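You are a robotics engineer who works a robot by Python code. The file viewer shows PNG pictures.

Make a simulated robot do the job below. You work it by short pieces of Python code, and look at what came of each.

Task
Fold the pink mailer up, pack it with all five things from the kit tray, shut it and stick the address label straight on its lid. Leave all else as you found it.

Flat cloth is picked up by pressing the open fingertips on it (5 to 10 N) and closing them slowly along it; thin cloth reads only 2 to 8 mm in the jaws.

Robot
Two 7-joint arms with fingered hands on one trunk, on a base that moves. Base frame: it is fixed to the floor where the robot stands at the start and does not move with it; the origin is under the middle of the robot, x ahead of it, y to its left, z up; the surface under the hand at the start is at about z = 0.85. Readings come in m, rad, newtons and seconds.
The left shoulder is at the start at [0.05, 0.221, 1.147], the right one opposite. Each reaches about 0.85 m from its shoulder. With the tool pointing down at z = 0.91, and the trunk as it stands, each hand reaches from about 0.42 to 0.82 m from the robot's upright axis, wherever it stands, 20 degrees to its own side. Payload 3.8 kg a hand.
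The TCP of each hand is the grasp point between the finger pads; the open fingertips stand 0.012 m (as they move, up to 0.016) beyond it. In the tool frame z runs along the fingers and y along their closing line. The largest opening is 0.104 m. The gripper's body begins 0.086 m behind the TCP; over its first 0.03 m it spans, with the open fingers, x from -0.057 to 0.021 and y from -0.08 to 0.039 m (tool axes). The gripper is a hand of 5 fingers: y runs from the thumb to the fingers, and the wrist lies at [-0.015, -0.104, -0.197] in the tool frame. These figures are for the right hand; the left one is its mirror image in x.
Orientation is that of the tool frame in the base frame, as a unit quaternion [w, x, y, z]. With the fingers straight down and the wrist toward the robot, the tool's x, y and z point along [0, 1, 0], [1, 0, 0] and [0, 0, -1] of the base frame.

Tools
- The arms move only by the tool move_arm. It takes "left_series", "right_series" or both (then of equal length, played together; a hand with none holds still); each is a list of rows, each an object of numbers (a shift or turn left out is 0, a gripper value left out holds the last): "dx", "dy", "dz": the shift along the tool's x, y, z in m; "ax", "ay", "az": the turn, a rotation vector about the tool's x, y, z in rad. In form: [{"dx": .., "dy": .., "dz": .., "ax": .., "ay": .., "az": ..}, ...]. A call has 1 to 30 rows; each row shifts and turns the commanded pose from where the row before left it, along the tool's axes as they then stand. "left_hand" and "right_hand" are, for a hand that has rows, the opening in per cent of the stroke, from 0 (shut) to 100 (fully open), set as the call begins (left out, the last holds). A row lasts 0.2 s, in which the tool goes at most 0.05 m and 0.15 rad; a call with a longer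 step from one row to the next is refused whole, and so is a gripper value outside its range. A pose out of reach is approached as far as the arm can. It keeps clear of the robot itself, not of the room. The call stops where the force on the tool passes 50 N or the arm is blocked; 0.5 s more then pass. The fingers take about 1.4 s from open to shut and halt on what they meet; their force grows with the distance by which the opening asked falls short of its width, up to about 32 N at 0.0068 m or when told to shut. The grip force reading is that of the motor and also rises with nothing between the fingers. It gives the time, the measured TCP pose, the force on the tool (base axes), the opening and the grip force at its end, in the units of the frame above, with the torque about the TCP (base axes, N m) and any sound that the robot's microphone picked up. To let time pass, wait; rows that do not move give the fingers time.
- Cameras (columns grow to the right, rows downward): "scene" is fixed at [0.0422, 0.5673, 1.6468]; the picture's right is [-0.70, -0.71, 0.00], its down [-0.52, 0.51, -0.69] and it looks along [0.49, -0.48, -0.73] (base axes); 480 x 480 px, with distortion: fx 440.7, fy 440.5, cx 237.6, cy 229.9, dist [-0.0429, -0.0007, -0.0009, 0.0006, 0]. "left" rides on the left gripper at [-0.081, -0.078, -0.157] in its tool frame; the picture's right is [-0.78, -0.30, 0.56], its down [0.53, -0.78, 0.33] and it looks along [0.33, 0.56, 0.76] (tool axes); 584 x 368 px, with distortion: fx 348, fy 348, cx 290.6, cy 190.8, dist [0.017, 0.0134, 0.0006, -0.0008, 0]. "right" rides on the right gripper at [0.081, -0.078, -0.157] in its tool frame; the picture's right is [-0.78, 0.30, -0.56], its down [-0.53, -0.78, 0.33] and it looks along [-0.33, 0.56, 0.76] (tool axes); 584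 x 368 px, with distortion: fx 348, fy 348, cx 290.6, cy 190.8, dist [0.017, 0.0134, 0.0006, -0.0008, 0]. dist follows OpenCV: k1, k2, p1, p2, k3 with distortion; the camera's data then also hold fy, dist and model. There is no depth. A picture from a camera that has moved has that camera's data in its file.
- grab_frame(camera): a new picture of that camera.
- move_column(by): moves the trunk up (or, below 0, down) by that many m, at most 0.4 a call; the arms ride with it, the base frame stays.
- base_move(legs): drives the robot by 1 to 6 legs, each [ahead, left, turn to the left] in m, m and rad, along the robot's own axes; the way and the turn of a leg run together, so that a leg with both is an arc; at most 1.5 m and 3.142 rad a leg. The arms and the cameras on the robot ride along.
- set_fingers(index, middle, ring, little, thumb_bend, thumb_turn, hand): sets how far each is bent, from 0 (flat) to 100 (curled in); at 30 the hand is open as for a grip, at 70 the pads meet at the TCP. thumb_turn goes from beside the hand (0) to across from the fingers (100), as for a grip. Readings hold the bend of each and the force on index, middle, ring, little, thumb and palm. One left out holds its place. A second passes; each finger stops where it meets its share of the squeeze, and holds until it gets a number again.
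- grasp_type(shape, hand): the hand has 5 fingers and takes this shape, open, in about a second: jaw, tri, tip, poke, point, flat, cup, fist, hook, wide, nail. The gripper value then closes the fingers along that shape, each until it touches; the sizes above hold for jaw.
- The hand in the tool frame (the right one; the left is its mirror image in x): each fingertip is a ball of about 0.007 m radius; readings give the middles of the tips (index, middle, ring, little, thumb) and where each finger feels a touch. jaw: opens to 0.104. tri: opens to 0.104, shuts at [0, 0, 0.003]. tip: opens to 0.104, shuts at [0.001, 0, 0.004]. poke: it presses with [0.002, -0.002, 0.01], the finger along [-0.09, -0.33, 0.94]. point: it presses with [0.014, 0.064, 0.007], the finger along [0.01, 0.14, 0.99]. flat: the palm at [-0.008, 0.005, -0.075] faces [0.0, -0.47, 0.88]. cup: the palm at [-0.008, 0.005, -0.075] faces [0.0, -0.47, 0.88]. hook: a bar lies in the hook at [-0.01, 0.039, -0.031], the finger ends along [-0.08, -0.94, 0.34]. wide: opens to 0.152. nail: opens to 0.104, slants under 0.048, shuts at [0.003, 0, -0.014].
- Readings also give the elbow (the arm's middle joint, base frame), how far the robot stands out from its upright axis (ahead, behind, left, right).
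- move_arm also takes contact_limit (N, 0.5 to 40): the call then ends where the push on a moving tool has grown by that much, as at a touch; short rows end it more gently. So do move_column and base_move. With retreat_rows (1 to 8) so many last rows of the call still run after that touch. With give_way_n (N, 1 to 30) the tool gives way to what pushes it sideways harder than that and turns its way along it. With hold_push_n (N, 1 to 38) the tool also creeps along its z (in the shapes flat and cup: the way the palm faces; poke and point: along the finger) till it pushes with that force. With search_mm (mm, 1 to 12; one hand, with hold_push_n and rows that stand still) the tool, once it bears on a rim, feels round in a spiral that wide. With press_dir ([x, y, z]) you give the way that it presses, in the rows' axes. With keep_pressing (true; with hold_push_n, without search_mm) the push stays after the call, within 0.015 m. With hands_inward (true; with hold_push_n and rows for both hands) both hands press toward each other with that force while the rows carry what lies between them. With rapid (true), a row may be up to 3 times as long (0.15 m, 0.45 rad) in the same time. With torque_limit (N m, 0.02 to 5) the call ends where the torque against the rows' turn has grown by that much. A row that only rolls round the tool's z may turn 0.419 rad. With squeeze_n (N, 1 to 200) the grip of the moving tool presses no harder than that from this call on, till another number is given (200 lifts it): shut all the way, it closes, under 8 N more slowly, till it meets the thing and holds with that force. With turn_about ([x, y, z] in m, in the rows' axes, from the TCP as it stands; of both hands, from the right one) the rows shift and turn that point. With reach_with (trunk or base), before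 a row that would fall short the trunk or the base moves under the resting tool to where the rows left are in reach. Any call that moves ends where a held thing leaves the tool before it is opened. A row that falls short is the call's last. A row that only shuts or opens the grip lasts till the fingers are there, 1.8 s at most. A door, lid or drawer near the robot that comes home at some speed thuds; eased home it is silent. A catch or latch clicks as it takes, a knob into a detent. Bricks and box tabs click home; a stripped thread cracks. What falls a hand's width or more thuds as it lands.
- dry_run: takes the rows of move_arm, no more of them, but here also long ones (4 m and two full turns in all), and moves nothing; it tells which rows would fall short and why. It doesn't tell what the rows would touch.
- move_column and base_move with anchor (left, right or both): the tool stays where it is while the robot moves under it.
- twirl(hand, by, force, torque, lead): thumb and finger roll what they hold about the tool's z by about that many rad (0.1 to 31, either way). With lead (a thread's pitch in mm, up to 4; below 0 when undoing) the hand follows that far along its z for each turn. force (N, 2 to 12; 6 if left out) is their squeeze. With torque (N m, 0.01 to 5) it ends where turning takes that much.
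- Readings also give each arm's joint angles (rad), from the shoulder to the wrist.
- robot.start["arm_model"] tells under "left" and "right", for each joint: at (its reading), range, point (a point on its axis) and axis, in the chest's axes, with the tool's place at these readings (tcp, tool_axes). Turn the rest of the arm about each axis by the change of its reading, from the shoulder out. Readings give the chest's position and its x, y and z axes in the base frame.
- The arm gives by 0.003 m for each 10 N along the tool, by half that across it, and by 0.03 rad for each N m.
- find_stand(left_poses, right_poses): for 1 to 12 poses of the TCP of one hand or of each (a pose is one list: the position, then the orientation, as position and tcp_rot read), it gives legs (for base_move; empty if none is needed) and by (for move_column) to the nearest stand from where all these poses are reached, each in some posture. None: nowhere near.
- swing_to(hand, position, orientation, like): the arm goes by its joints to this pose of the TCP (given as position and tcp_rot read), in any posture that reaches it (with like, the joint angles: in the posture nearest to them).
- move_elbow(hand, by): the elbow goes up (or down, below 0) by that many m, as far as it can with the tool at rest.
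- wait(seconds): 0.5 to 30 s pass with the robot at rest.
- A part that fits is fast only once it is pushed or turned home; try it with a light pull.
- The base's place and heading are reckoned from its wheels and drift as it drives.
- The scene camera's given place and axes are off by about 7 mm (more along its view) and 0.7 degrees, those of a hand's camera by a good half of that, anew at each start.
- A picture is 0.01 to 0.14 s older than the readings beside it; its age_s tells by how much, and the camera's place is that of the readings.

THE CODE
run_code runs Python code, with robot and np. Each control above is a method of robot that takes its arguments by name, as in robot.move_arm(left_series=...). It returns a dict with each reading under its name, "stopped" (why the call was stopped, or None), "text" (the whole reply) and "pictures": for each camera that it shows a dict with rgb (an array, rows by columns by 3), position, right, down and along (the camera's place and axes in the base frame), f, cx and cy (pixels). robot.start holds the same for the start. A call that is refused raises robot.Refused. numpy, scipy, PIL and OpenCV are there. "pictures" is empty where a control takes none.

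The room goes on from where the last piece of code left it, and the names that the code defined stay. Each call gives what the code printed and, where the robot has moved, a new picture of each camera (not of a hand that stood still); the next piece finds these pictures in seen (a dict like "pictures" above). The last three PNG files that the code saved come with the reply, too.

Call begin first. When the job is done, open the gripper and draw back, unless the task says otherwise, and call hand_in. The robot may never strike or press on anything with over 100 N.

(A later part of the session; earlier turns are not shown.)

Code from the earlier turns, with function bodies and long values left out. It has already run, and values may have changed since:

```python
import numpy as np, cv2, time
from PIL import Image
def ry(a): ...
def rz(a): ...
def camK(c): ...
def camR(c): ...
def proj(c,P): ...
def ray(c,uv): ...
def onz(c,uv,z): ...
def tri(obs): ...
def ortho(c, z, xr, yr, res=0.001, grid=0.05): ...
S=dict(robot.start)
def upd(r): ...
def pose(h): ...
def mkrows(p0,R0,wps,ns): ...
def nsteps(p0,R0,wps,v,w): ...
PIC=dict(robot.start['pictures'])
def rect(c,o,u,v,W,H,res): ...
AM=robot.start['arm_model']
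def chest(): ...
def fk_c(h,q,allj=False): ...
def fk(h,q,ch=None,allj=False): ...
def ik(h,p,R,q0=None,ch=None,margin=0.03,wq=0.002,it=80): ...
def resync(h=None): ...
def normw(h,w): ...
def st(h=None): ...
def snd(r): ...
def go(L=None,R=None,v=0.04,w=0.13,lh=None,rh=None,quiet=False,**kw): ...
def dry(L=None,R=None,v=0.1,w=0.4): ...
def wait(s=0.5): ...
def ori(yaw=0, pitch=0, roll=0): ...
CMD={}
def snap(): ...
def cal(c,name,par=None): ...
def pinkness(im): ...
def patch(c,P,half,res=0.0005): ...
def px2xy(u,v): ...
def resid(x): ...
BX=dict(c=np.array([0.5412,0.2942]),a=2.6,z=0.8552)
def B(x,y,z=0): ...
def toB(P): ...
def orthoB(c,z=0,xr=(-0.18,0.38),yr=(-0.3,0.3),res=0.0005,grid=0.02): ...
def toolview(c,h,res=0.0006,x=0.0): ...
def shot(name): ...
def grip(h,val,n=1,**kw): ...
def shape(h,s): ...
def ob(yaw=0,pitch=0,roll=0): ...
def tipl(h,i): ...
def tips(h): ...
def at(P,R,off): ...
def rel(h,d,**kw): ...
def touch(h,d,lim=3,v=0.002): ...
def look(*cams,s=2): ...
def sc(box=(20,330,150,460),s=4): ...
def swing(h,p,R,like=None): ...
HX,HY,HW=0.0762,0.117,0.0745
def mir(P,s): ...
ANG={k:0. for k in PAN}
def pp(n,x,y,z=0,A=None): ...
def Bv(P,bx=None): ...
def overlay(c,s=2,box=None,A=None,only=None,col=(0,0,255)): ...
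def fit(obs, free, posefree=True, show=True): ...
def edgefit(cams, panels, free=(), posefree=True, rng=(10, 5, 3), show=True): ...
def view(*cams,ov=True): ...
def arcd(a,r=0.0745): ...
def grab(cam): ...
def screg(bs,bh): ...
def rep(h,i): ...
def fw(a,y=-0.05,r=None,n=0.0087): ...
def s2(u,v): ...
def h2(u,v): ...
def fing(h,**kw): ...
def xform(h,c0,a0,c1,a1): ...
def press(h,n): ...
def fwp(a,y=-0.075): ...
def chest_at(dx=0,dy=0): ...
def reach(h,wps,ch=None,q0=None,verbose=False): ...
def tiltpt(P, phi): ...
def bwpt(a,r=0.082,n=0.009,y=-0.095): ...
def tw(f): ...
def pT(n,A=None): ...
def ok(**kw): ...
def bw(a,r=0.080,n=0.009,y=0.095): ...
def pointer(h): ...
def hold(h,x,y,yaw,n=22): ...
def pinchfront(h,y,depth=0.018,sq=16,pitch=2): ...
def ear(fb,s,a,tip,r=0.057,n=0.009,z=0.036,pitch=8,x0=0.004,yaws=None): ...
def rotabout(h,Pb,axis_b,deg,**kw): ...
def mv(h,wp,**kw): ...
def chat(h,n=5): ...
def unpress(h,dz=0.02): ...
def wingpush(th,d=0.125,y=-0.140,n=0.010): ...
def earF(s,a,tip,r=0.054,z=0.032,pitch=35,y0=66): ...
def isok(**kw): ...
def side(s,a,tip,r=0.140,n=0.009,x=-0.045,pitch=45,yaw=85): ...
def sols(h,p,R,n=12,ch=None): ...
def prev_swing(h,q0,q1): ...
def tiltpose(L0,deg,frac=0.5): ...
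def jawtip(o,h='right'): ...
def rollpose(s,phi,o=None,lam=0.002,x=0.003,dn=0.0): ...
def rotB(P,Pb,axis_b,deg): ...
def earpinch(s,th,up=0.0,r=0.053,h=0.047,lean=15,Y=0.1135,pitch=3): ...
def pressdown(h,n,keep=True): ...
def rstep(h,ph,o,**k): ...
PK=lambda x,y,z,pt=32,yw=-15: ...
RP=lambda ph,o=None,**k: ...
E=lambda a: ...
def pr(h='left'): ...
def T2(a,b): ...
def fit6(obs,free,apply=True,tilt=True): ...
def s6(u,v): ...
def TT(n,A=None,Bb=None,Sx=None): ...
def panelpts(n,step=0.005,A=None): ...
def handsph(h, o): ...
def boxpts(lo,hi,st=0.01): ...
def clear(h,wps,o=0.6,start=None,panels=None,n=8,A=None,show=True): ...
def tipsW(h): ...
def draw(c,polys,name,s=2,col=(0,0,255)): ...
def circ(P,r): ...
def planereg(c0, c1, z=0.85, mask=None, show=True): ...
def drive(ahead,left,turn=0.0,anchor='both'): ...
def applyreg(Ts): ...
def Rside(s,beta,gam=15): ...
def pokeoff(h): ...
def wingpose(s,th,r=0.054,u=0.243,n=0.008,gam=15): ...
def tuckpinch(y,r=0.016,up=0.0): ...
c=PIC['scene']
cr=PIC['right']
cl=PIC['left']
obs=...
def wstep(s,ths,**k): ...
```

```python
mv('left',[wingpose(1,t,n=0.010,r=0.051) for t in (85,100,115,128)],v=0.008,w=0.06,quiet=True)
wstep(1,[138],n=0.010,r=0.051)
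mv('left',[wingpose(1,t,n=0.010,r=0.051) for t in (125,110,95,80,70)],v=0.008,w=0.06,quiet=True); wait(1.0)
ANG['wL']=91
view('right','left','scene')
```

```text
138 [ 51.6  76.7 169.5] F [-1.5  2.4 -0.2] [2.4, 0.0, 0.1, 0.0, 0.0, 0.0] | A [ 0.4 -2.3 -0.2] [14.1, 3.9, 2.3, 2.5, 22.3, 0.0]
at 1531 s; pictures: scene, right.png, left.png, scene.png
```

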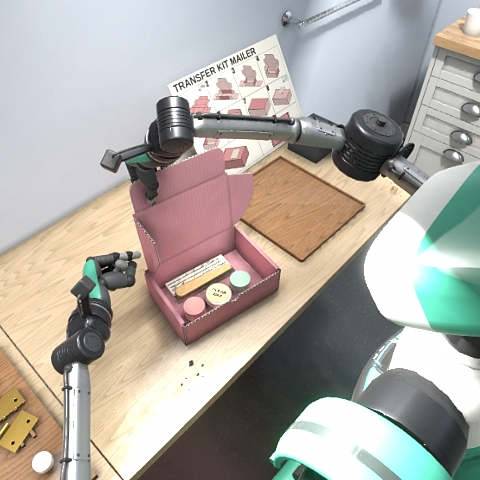

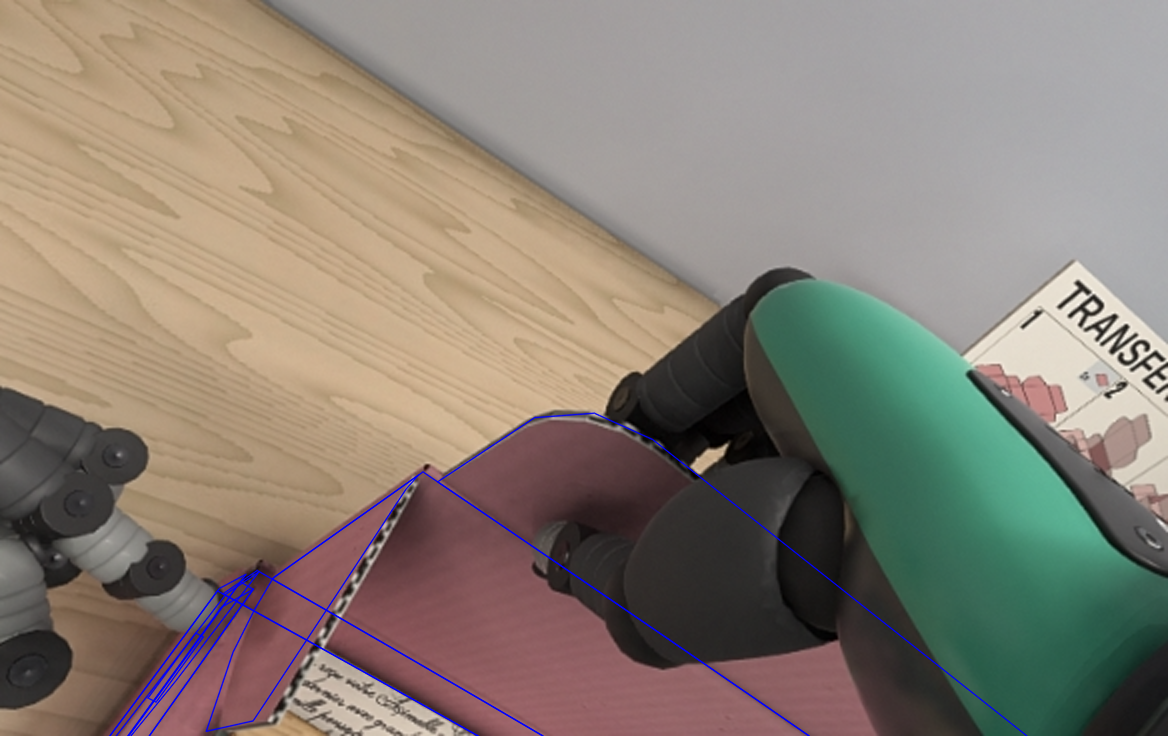

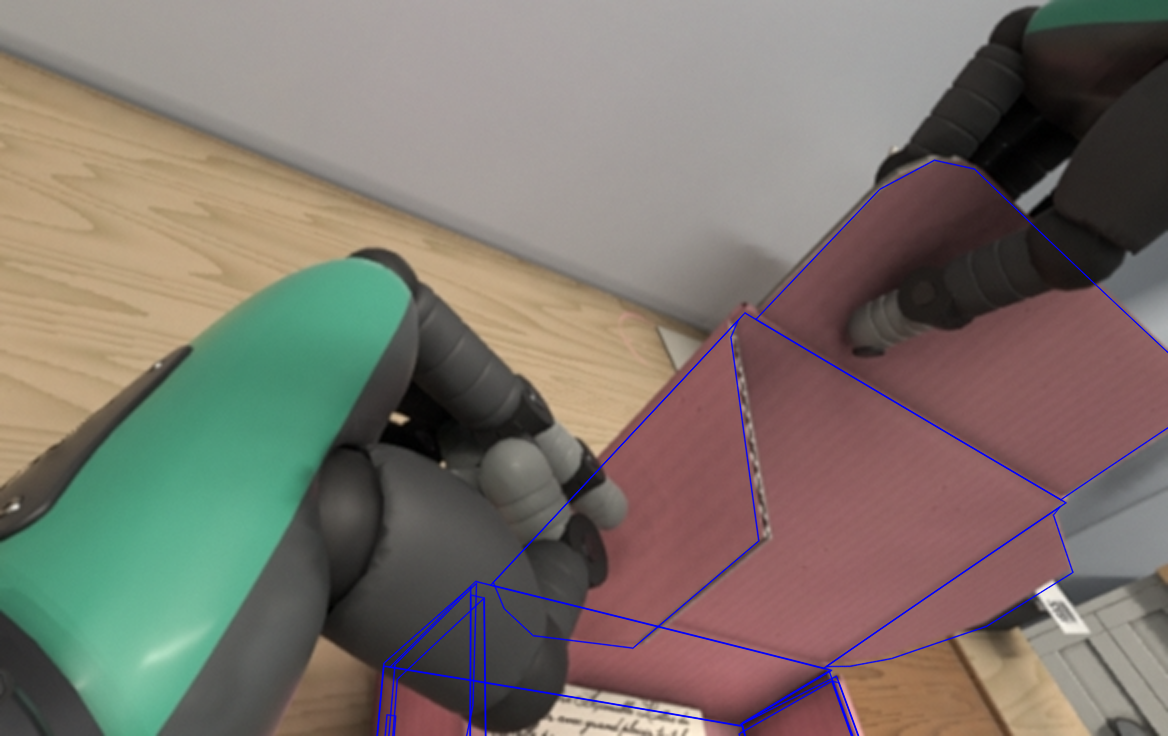

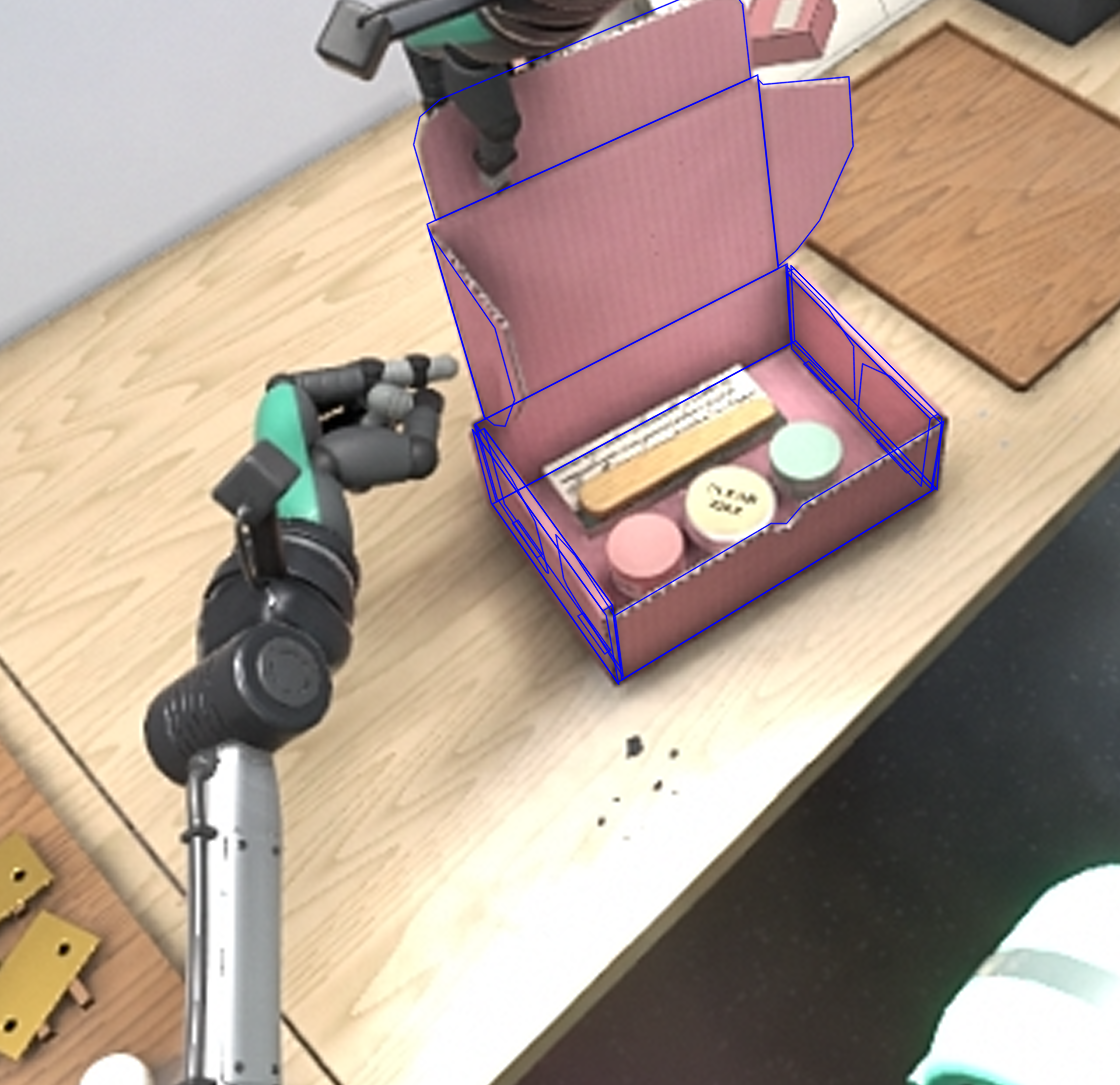

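```python
ANG['wL']=95.5
grip('right',12,3); grip('right',45,4,squeeze_n=200); wait(0.5); resync()
p,R=CMD['right']
wR_=[(p+np.array([0.008,0,0.085]),R),(B(0.07,-0.16,0.33),ob(20,0)),(B(0.0,-0.25,0.22),Rside(-1,0,50)),wingpose(-1,-15,r=0.09,n=0.01)]
print(isok(R=wR_+[wingpose(-1,t) for t in (0,30,60,90,115,136)])); clear('right',wR_[:3],0.45)
def tuckpinch(y,r=0.016,up=0.0,yaw=0):
    P=pp('tuck',0.300+r+up,y,-0.002); return (B(*P),ob(yaw,-2))
wL_=[(B(0.02,0.19,0.2),Rside(1,5,25)),(B(0.0,0.17,0.30),ob(-70,15)),(B(0.05,0.05,0.335),ob(-20,0)),tuckpinch(-0.068,r=0.02,up=0.08,yaw=-4)]
print(isok(L=wL_+[tuckpinch(-0.068,r=0.02,yaw=-4)])); clear('left',wL_,0.45)
```

```text
ok
  leg 0 clear 20 mm ('tuck', 'thumb', np.float64(0.125))
  leg 1 clear 25 mm ('tuck', 'fing', np.float64(0.625))
  leg 2 clear 61 mm ('tuck', 'fing', np.float64(0.125))
all short: row 7, 8, 9, 10, 11 (row 7: the arm would meet the other arm; short by 0.024 m and 0.157 rad; the last
  leg 0 clear 26 mm ('wL', 'thumb', np.float64(0.125))
  leg 1 clear 67 mm ('wL', 'fing', np.float64(0.25))
  leg 2 clear 38 mm ('tuck', 'fing', np.float64(0.875))
  leg 3 clear 24 mm ('tuck', 'fing', np.float64(0.5))
at 1535 s; pictures: scene, right
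```

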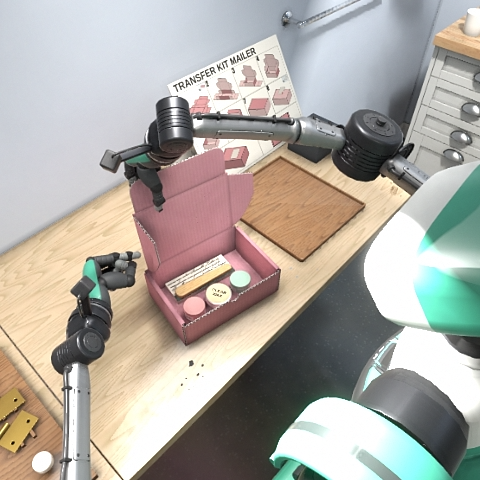

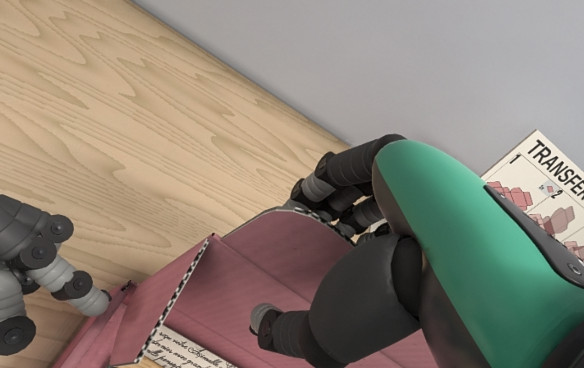

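```python
go(R=wR_[:1],v=0.015,quiet=True); go(R=wR_[1:3],v=0.035,quiet=True); shape('right','poke'); go(R=wR_[3:],v=0.025,quiet=True)
r_=isok(L=wL_+[tuckpinch(-0.068,r=0.02,yaw=-4)]); print(r_)
if r_=='ok':
    go(L=wL_[:2],v=0.03,quiet=True); shape('left','jaw'); go(L=wL_[2:],lh=45,v=0.03,quiet=True)
wait(0.8); st(); print(S['left_elbow'],S['right_elbow'])
view('scene','right','left')
```

```text
ok
L p [0.5965 0.113  1.1765] z [-0.03  0.   -1.  ] y [ 0.97 -0.23 -0.03] F [-0.6, -0.9, -0.3] gap 0.0455 ff [0.0, 0.0, 0.1, 0.0, 0.0, 0.0]
R p [ 0.5891 -0.0143  1.0159] z [ 0.15  0.95 -0.26] y [ 0.99 -0.15  0.  ] F [0.1, 0.5, -0.4] gap 0.0 ff [0.0, 0.1, 0.1, 0.0, 0.1, 0.0]
[0.3156, 0.384, 1.2383] [0.1479, -0.2972, 1.1009]
at 1553 s; pictures: scene, right, left, scene.png, right.png, left.png
```

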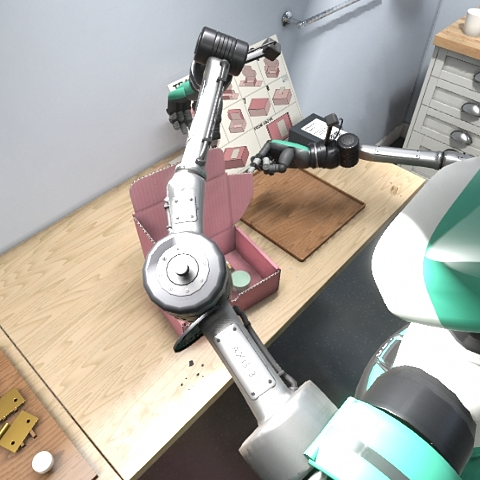

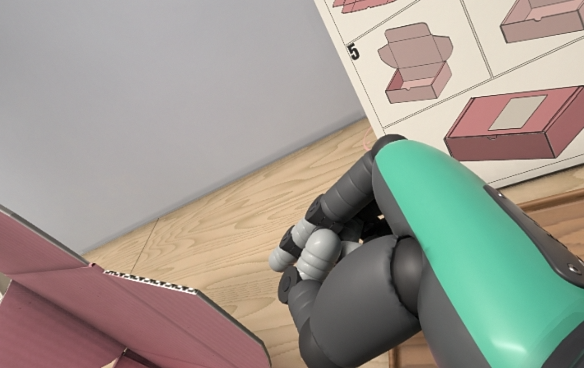

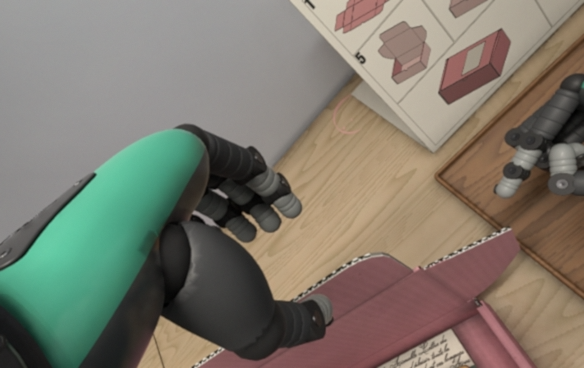

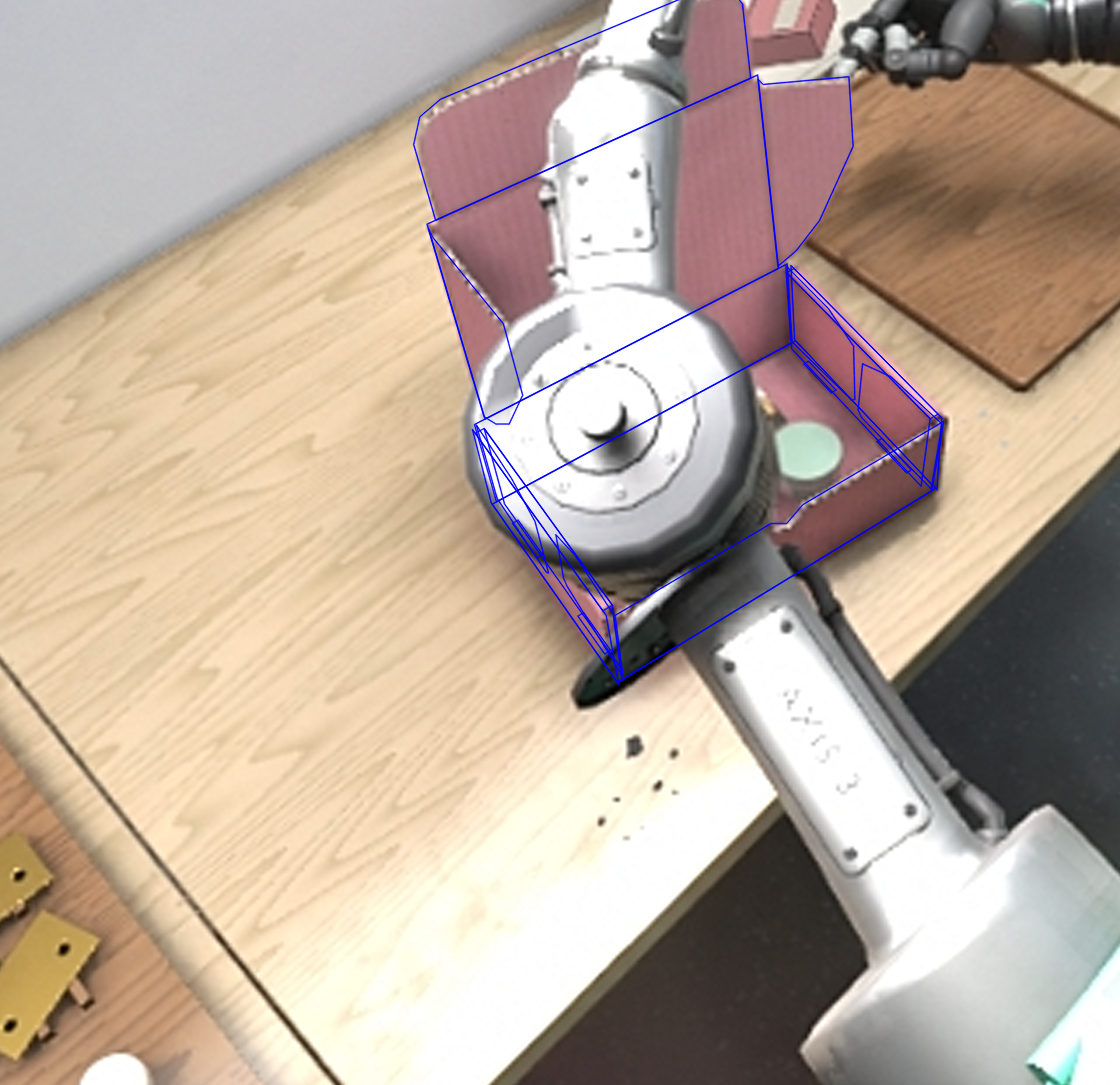

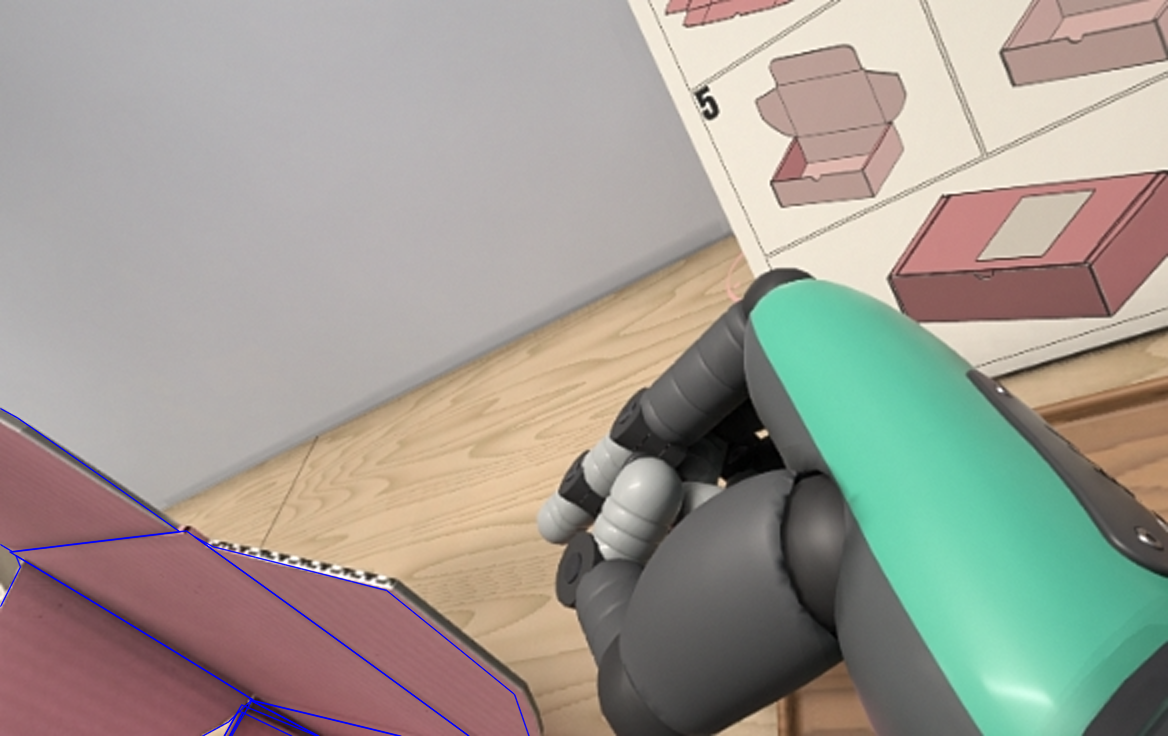

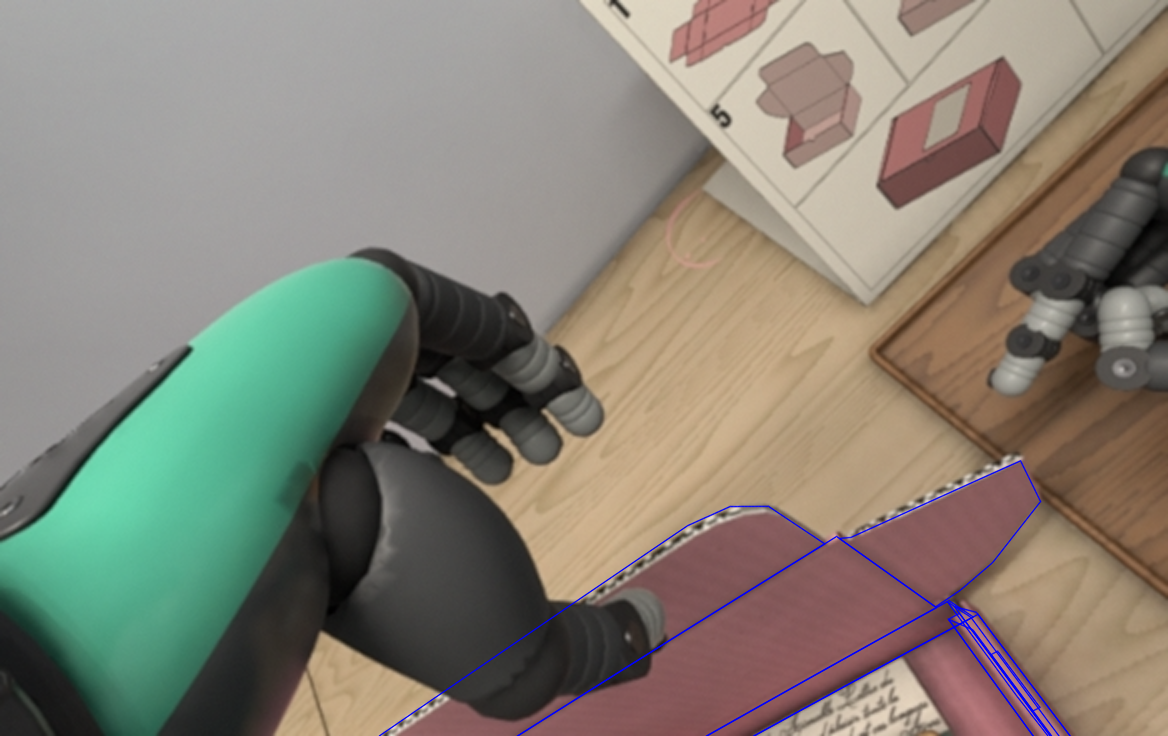

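```python
resync()
def tuckpinch(y,r=0.016,up=0.0,yaw=0):
    P=pp('tuck',0.300+r+up,y,-0.0005); return (B(*P),ob(yaw,-2))
go(L=tuckpinch(-0.068,r=0.02,yaw=-4),lh=40,v=0.012,quiet=True); wait(0.5); print(toB(pose('left')[0]),toB(tuckpinch(-0.068,r=0.02)[0]))
grip('left',14,3,squeeze_n=8); grip('left',0,4,squeeze_n=8); grip('left',0,4,squeeze_n=26); wait(0.5); st('left'); print(S['left_mean force'])
view('scene','right','left')
```

```text
[ 0.1035 -0.0664  0.243 ] [ 0.1021 -0.068   0.2423]
L p [0.5866 0.1183 1.0965] z [-0.04  0.01 -1.  ] y [ 0.97 -0.22 -0.04] F [-0.1, 0.2, 1.0] gap 0.0001 ff [10.8, 5.8, 4.8, 1.1, 22.9, 0.0]
[-0.17, 0.5, 0.57]
at 1560 s; pictures: scene, left, scene.png, right.png, left.png
```

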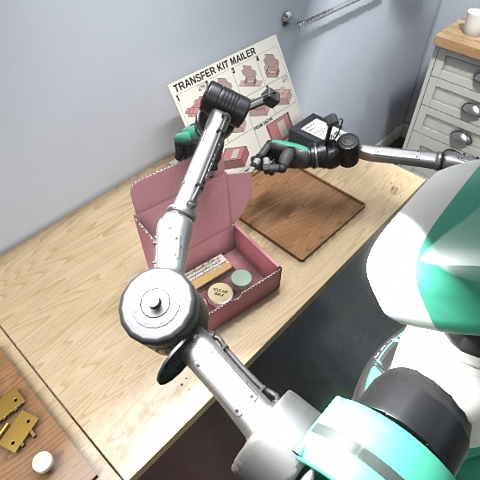

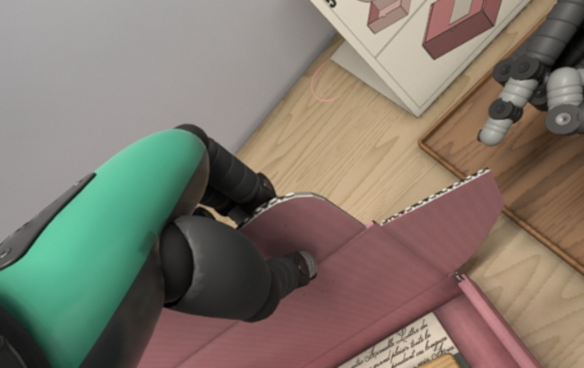

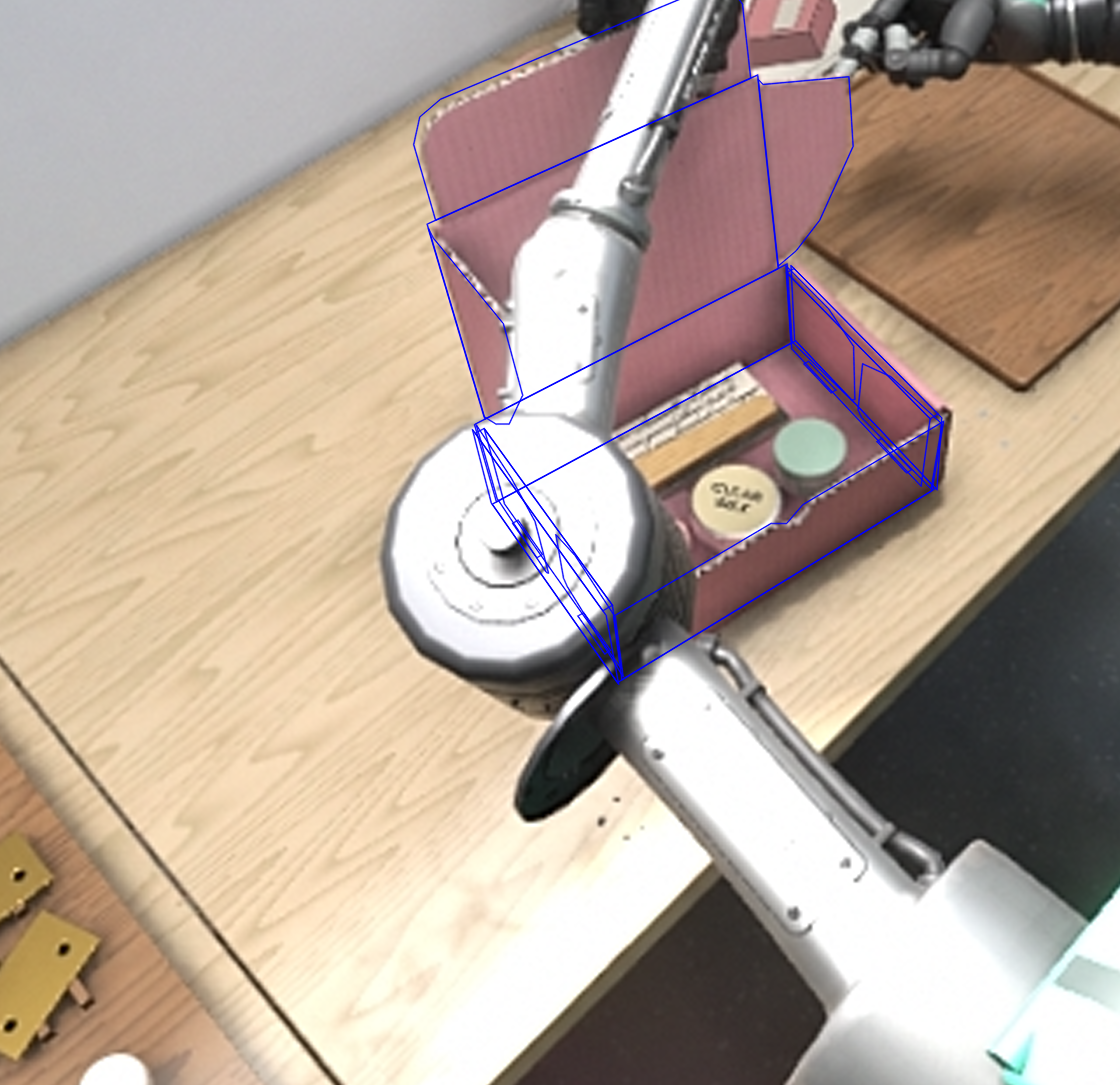

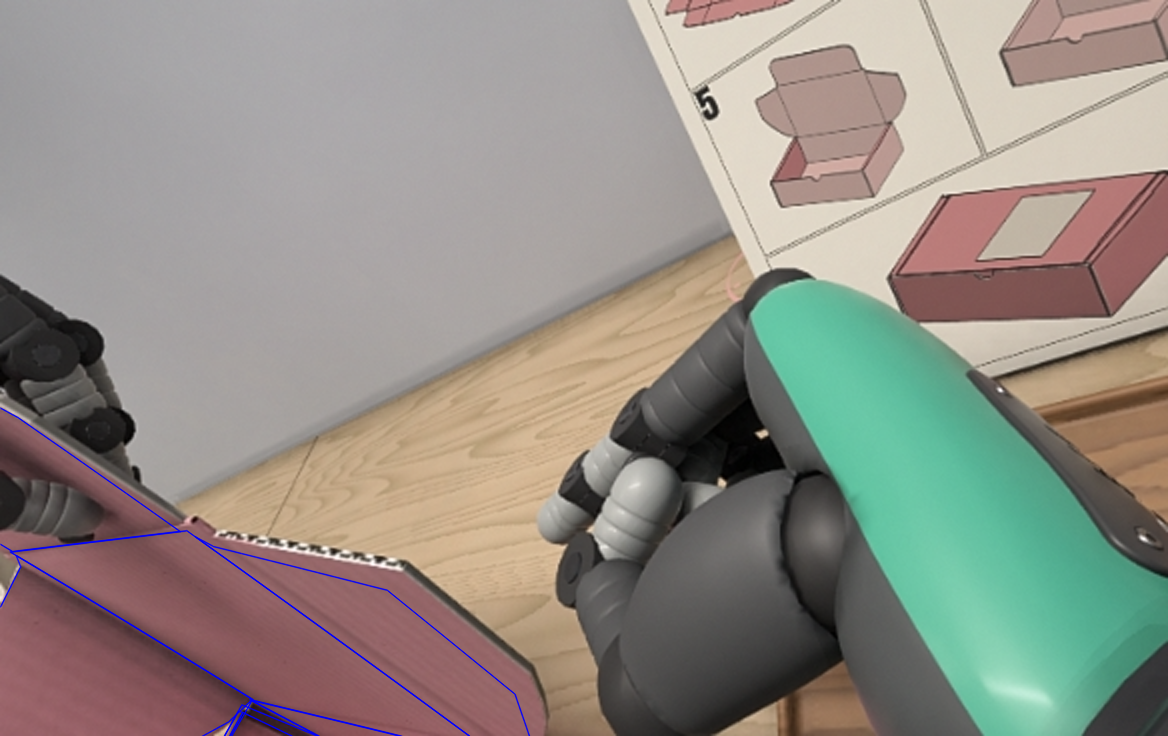

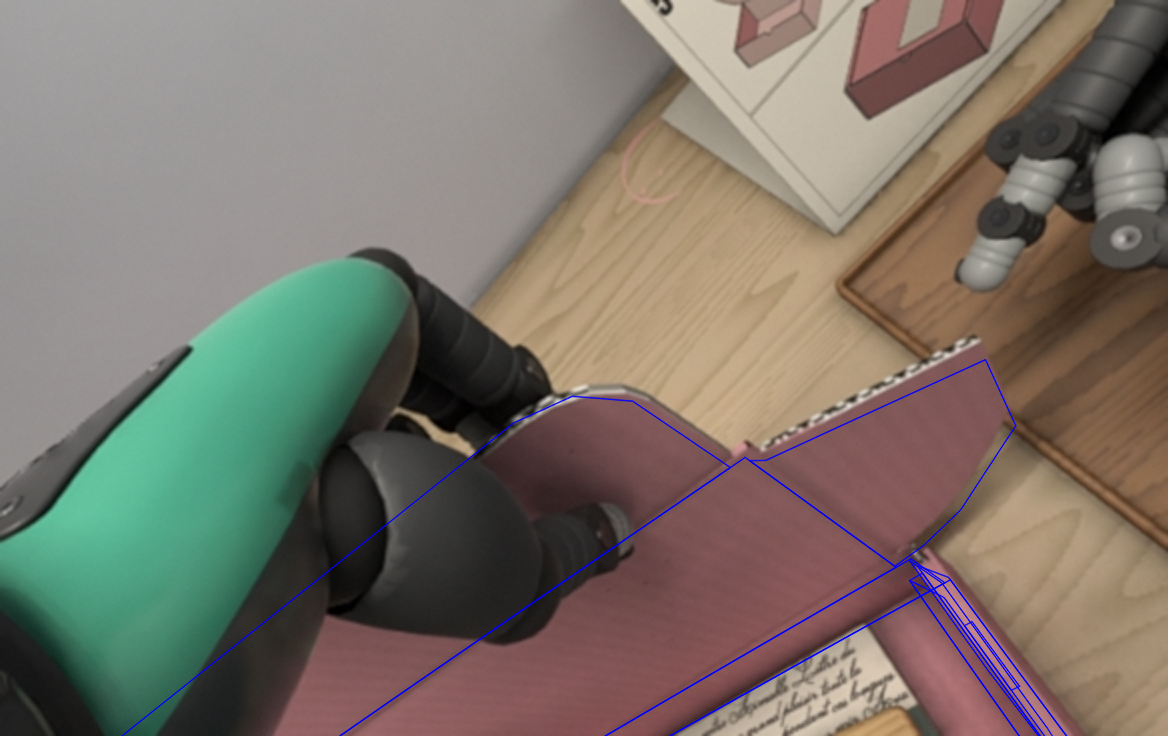

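```python
c=PIC['scene']; cr=PIC['right']; cl=PIC['left']
obs=[(c,'front',-.151,-.114,*s2(949,410)),(c,'base',-HX,-HY,*s2(943,483)),(c,'lid',.3,.107,*s2(433,230)),(c,'wR',.27,-.172,*s2(845,80)),
(cr,'wR',.27,-.172,*h2(402,571)),(cr,'lid',.3,-.107,*h2(192,523)),(cl,'wR',.27,-.172,*h2(979,343)),(cl,'lid',.3,-.107,*h2(745,447)),(cl,'wR',.217,-.172,*h2(1013,411))]
fit(obs,['lid'])
mv('right',[wingpose(-1,-12,r=0.08,n=0.010),wingpose(-1,-12,n=0.010,r=0.052)],v=0.01,quiet=True)
wstep(-1,[0,12,25,40,55,70,82,95],n=0.010,r=0.052)
ANG['wR']=95
view('right','left')
```

```text
BX {'c': array([0.4916, 0.1948]), 'a': np.float64(-6.737352613676983), 'z': np.float64(0.8538735172763556)} {'lid': np.float64(-3.3)} res [1.  1.1 0.6 2.5 1.4 1.  0.1 0.3 0.9]
0 [ 103.  -159.6  161.6] F [-0.2  0.5  0.3] [0.1, 0.0, 0.0, 0.0, 0.0, 0.1] | A [-0.2 -0.6  0.5] [11.0, 5.9, 6.7, 0.0, 24.0, 0.0]
12 [  89.9 -158.7  163.2] F [ 1.6  0.7 -0.2] [1.0, 0.0, 0.0, 0.1, 0.1, 0.0] | A [-1.  -0.4  1.6] [10.7, 5.8, 6.8, 0.1, 24.0, 0.0]
25 [  79.  -159.4  163.5] F [ 1.5 -0.2  0.4] [2.1, 0.0, 0.0, 0.0, 0.1, 0.1] | A [-1.4 -1.1  1.2] [10.8, 5.4, 8.1, 0.2, 26.0, 0.0]
40 [  66.8 -154.1  166. ] F [ 2.7 -0.6 -0.2] [2.4, 0.0, 0.0, 0.0, 0.1, 0.0] | A [-2.3 -0.7  0.6] [10.5, 4.4, 8.8, 0.2, 26.0, 0.0]
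55 [  54.6 -144.8  168.2] F [ 1.5 -0.8 -0.1] [1.6, 0.0, 0.0, 0.0, 0.0, 0.0] | A [-1.1  1.5  0.2] [15.5, 2.3, 9.0, 0.0, 27.5, 0.0]
70 [  47.6 -135.2  169.9] F [ 0.7 -2.2  0.6] [1.6, 0.0, 0.0, 0.0, 0.0, 0.1] | A [-0.6  2.   0.9] [10.5, 4.1, 7.4, 1.0, 24.2, 0.0]
82 [  44.1 -125.   169.8] F [ 1.7 -1.8 -0.2] [1.9, 0.0, 0.1, 0.1, 0.1, 0.1] | A [-0.8  1.6 -0.1] [10.7, 4.6, 4.4, 1.8, 22.5, 0.0]
95 [  40.8 -112.7  171.5] F [ 0.1 -1.6 -0.6] [1.8, 0.1, 0.0, 0.0, 0.0, 0.1] | A [0.  2.3 0.6] [10.8, 4.8, 4.1, 2.3, 22.3, 0.1]
at 1573 s; pictures: scene, right, right.png, left.png
```

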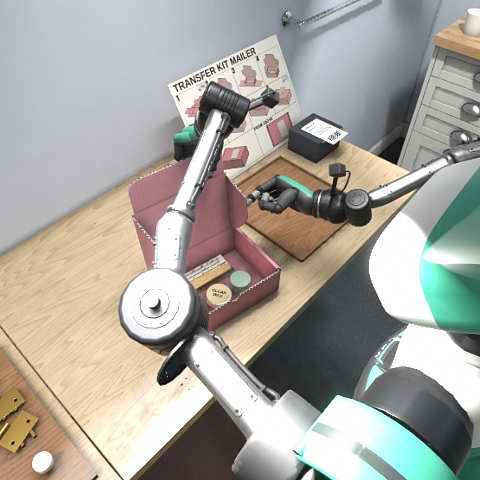

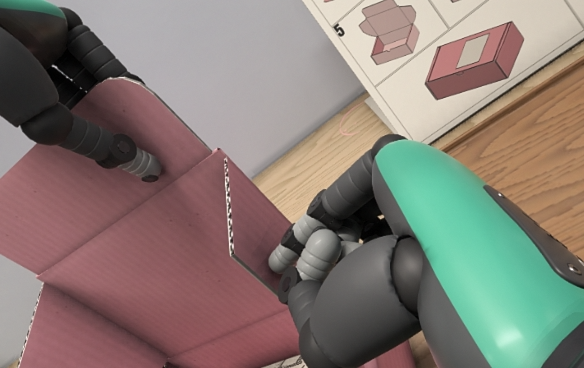

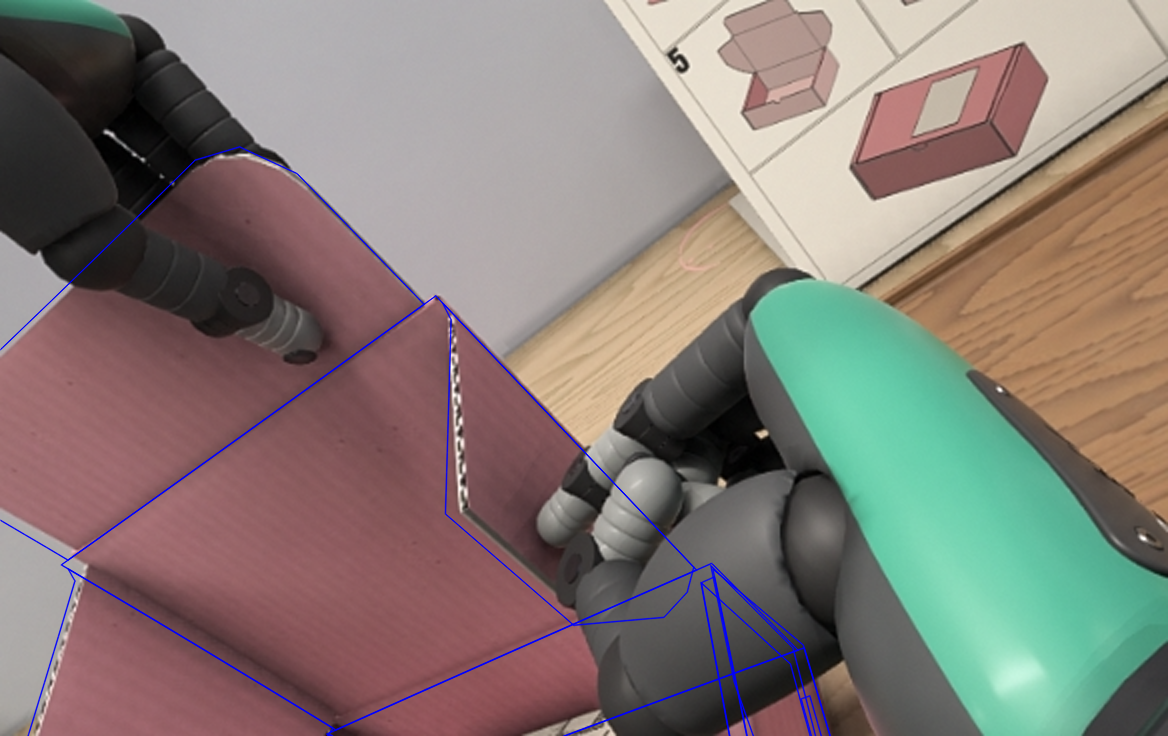

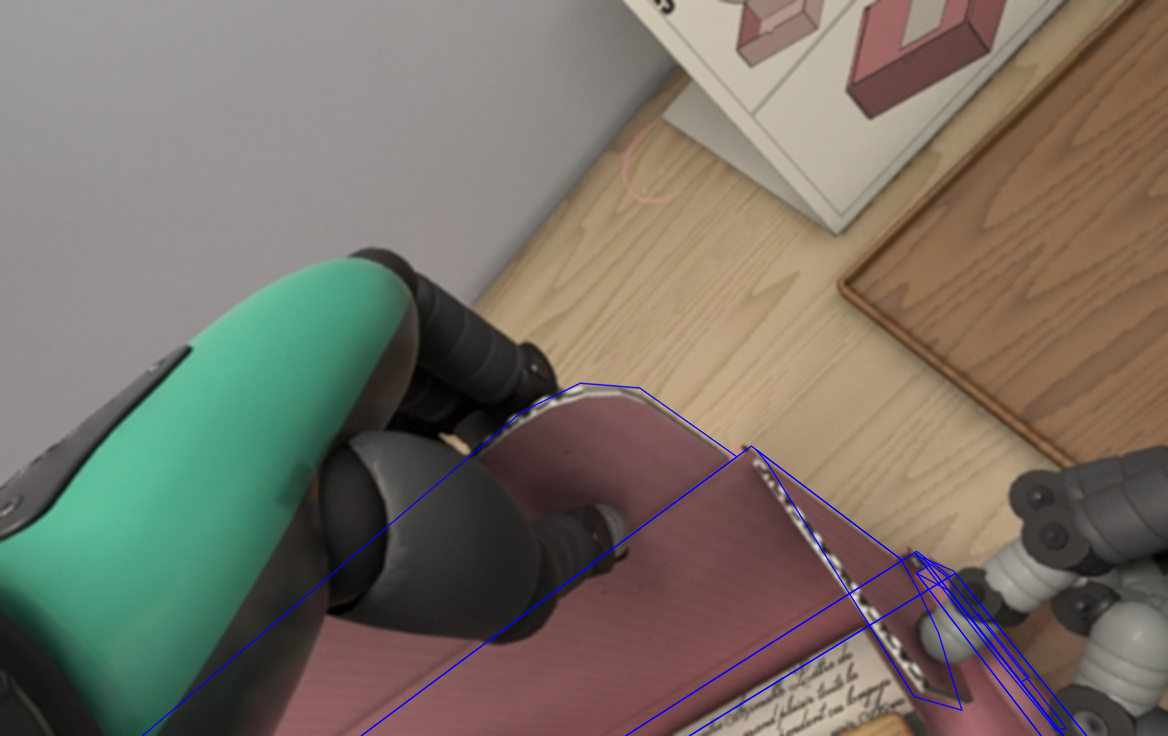

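```python
wstep(-1,[107,118,128,138],n=0.010,r=0.052)
ANG['wR']=138; V=view('right'); Image.open('right.png').save('a.png')
mv('right',[wingpose(-1,t,n=0.010,r=0.051) for t in (125,110,95,80,70)],v=0.008,w=0.06,quiet=True); wait(1.0)
ANG['wR']=93
view('right','left')
```

```text
>> right hand out of reach, approached as far as the arm can: row 2 (row 2: joint 3, 5 at its end (1 is at the shoulder); short by 0.004 m and 0.035 rad)
L p [0.5854 0.118  1.0958] z [-0.04  0.01 -1.  ] y [ 0.97 -0.22 -0.04] F [0.3, 1.1, 0.9] gap 0.0001 ff [10.5, 5.4, 3.5, 3.2, 23.0, 0.1]
R p [0.5164 0.083  1.0231] z [ 0.53  0.81 -0.25] y [ 0.83 -0.55 -0.  ] F [-0.7, -0.8, -0.1] gap 0.0 ff [1.5, 0.0, 0.1, 0.0, 0.0, 0.0]
Traceback (most recent call last):
  File "code216", line 1, in <module>
    wstep(-1,[107,118,128,138],n=0.010,r=0.052)
    ~~~~~^^^^^^^^^^^^^^^^^^^^^^^^^^^^^^^^^^^^^^
  File "code208", line 8, in wstep
    mv(h,wingpose(s,t,**k),v=0.008,w=0.06,quiet=True); wait(0.5)
    ~~^^^^^^^^^^^^^^^^^^^^^^^^^^^^^^^^^^^^^^^^^^^^^^^
  File "code90", line 1, in mv
    def mv(h,wp,**kw): return go(**{('L' if h=='left' else 'R'):wp},**kw)
                              ~~^^^^^^^^^^^^^^^^^^^^^^^^^^^^^^^^^^^^^^^^^
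RuntimeError: fell short
at 1573 s; pictures: scene, right
```

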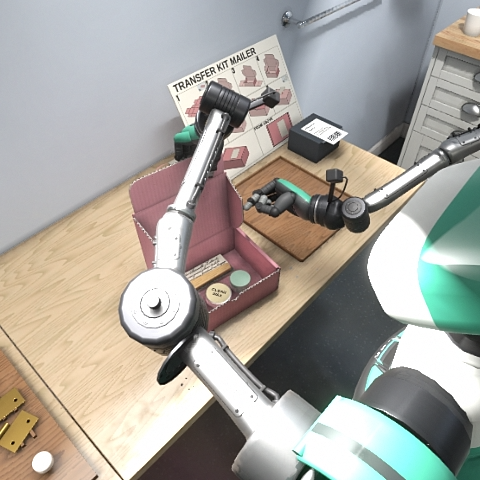

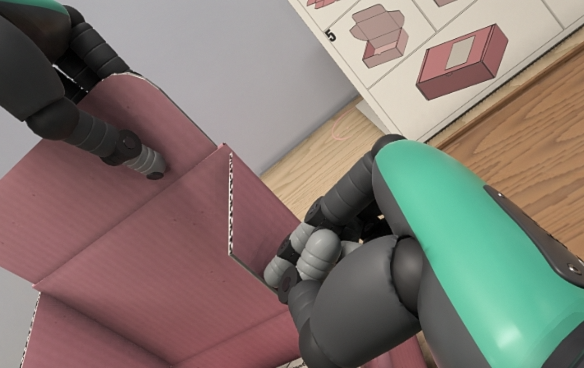

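```python
print(S['right_joint angles'],S['right_elbow'],AM['right']['range'])
try:
    mv('right',[wingpose(-1,t,n=0.010,r=0.052) for t in (95,82,70,58,45)],v=0.008,w=0.06,quiet=True)
except Exception as e: print(e)
wait(0.5); print(S['right_joint angles'],S['right_elbow']); st()
for t in (45,95,138): print(ik('right',*wingpose(-1,t),q0=[0.66,0.97,-0.51,1.86,1.75,-0.53,0.75]))
```

```text
[2.328, 1.134, -2.562, 2.384, 2.869, 0.845, 0.286] [0.1847, -0.2805, 1.2094] [[-1.15192, 2.96706], [-0.40143, 2.56563], [-2.56563, 2.56563], [0.03491, 2.51327], [-2.86234, 2.86234], [-2.00713, 2.00713], [-3.00197, 3.00197]]
  >> right hand out of reach, approached as far as the arm can: row 9 (row 9: the arm can't take that pose from this posture; short by 0.004 m and 0.017 rad)
L p [0.5864 0.1192 1.0959] z [-0.04  0.01 -1.  ] y [ 0.97 -0.22 -0.04] F [-0.4, 1.3, 0.1] gap 0.0001 ff [11.2, 4.8, 1.9, 2.6, 20.7, 0.0]
R p [0.533  0.0388 1.0221] z [ 0.21  0.94 -0.27] y [ 0.98 -0.22 -0.  ] F [-0.2, -0.2, 0.3] gap 0.0 ff [0.0, 0.1, 0.0, 0.1, 0.1, 0.1]
fell short
[1.73, 1.443, -1.852, 2.098, 2.108, 0.023, 0.738] [0.1247, -0.3112, 1.1367]
L p [0.5861 0.1192 1.096 ] z [-0.04  0.01 -1.  ] y [ 0.97 -0.22 -0.04] F [-0.1, 0.7, 0.6] gap 0.0001 ff [11.0, 4.9, 1.8, 2.7, 20.7, 0.1]
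R p [0.5328 0.0393 1.0223] z [ 0.21  0.94 -0.26] y [ 0.98 -0.22  0.  ] F [-0.5, -0.7, -0.8] gap 0.0 ff [0.0, 0.0, 0.0, 0.0, 0.0, 0.1]
(array([ 0.3931,  1.2961, -0.3987,  2.0711,  1.6858, -0.2364,  0.9866]), np.float64(2.5632801412444207e-05), np.float64(0.016252425159289822))
(array([ 0.1633,  0.8183, -0.1884,  2.3791,  0.3261, -0.7404,  1.9525]), np.float64(6.78964166052277e-06), np.float64(0.001623781891816415))
(array([ 0.2666,  0.4017, -0.4257,  2.3653, -0.2522, -1.0931,  2.0198]), np.float64(5.301546988132406e-07), np.float64(0.00015674286876780878))
at 1576 s; pictures: scene, right
```

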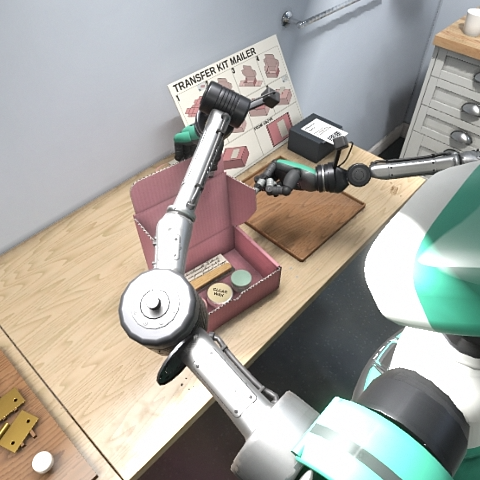

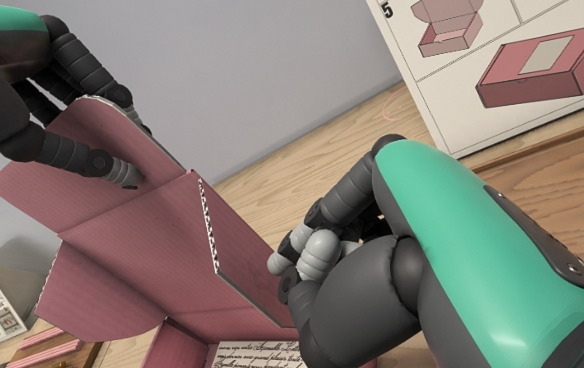

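```python
resync('right')
w=[(B(0.06,-0.19,0.175),Rside(-1,5,38))]
print(isok(R=w)); mv('right',w,v=0.012,w=0.06,quiet=True); print(S['right_joint angles'],S['right_elbow'])
r=upd(robot.move_elbow(hand='right',by=-0.12)); snd(r); print(S['right_joint angles'],S['right_elbow']); resync('right'); st('right')
print(isok(R=[wingpose(-1,t,n=0.010,r=0.052,gam=28) for t in (55,80,100,120,138)]))
for t in (55,95,138): print(ik('right',*wingpose(-1,t,gam=28))[0].round(2))
```

```text
ok
[2.456, 1.463, -2.372, 2.107, 1.518, -0.424, 1.232] [0.1112, -0.3088, 1.1645]
[0.447, 1.265, -0.201, 2.1, 1.367, -0.761, 1.138] [0.1129, -0.3006, 1.0652]
R p [ 0.5294 -0.0012  1.0285] z [ 0.16  0.77 -0.62] y [ 0.98 -0.2  -0.  ] F [-0.1, -0.1, 0.1] gap 0.0 ff [0.1, 0.0, 0.0, 0.0, 0.1, 0.0]
ok
[ 0.38  1.16 -0.23  2.17  1.16 -0.62  1.36]
[ 0.42  0.96 -0.33  2.39  0.46 -0.99  1.94]
[ 0.62  0.64 -0.63  2.35 -0.01 -1.42  2.12]
at 1582 s; pictures: scene, right
```

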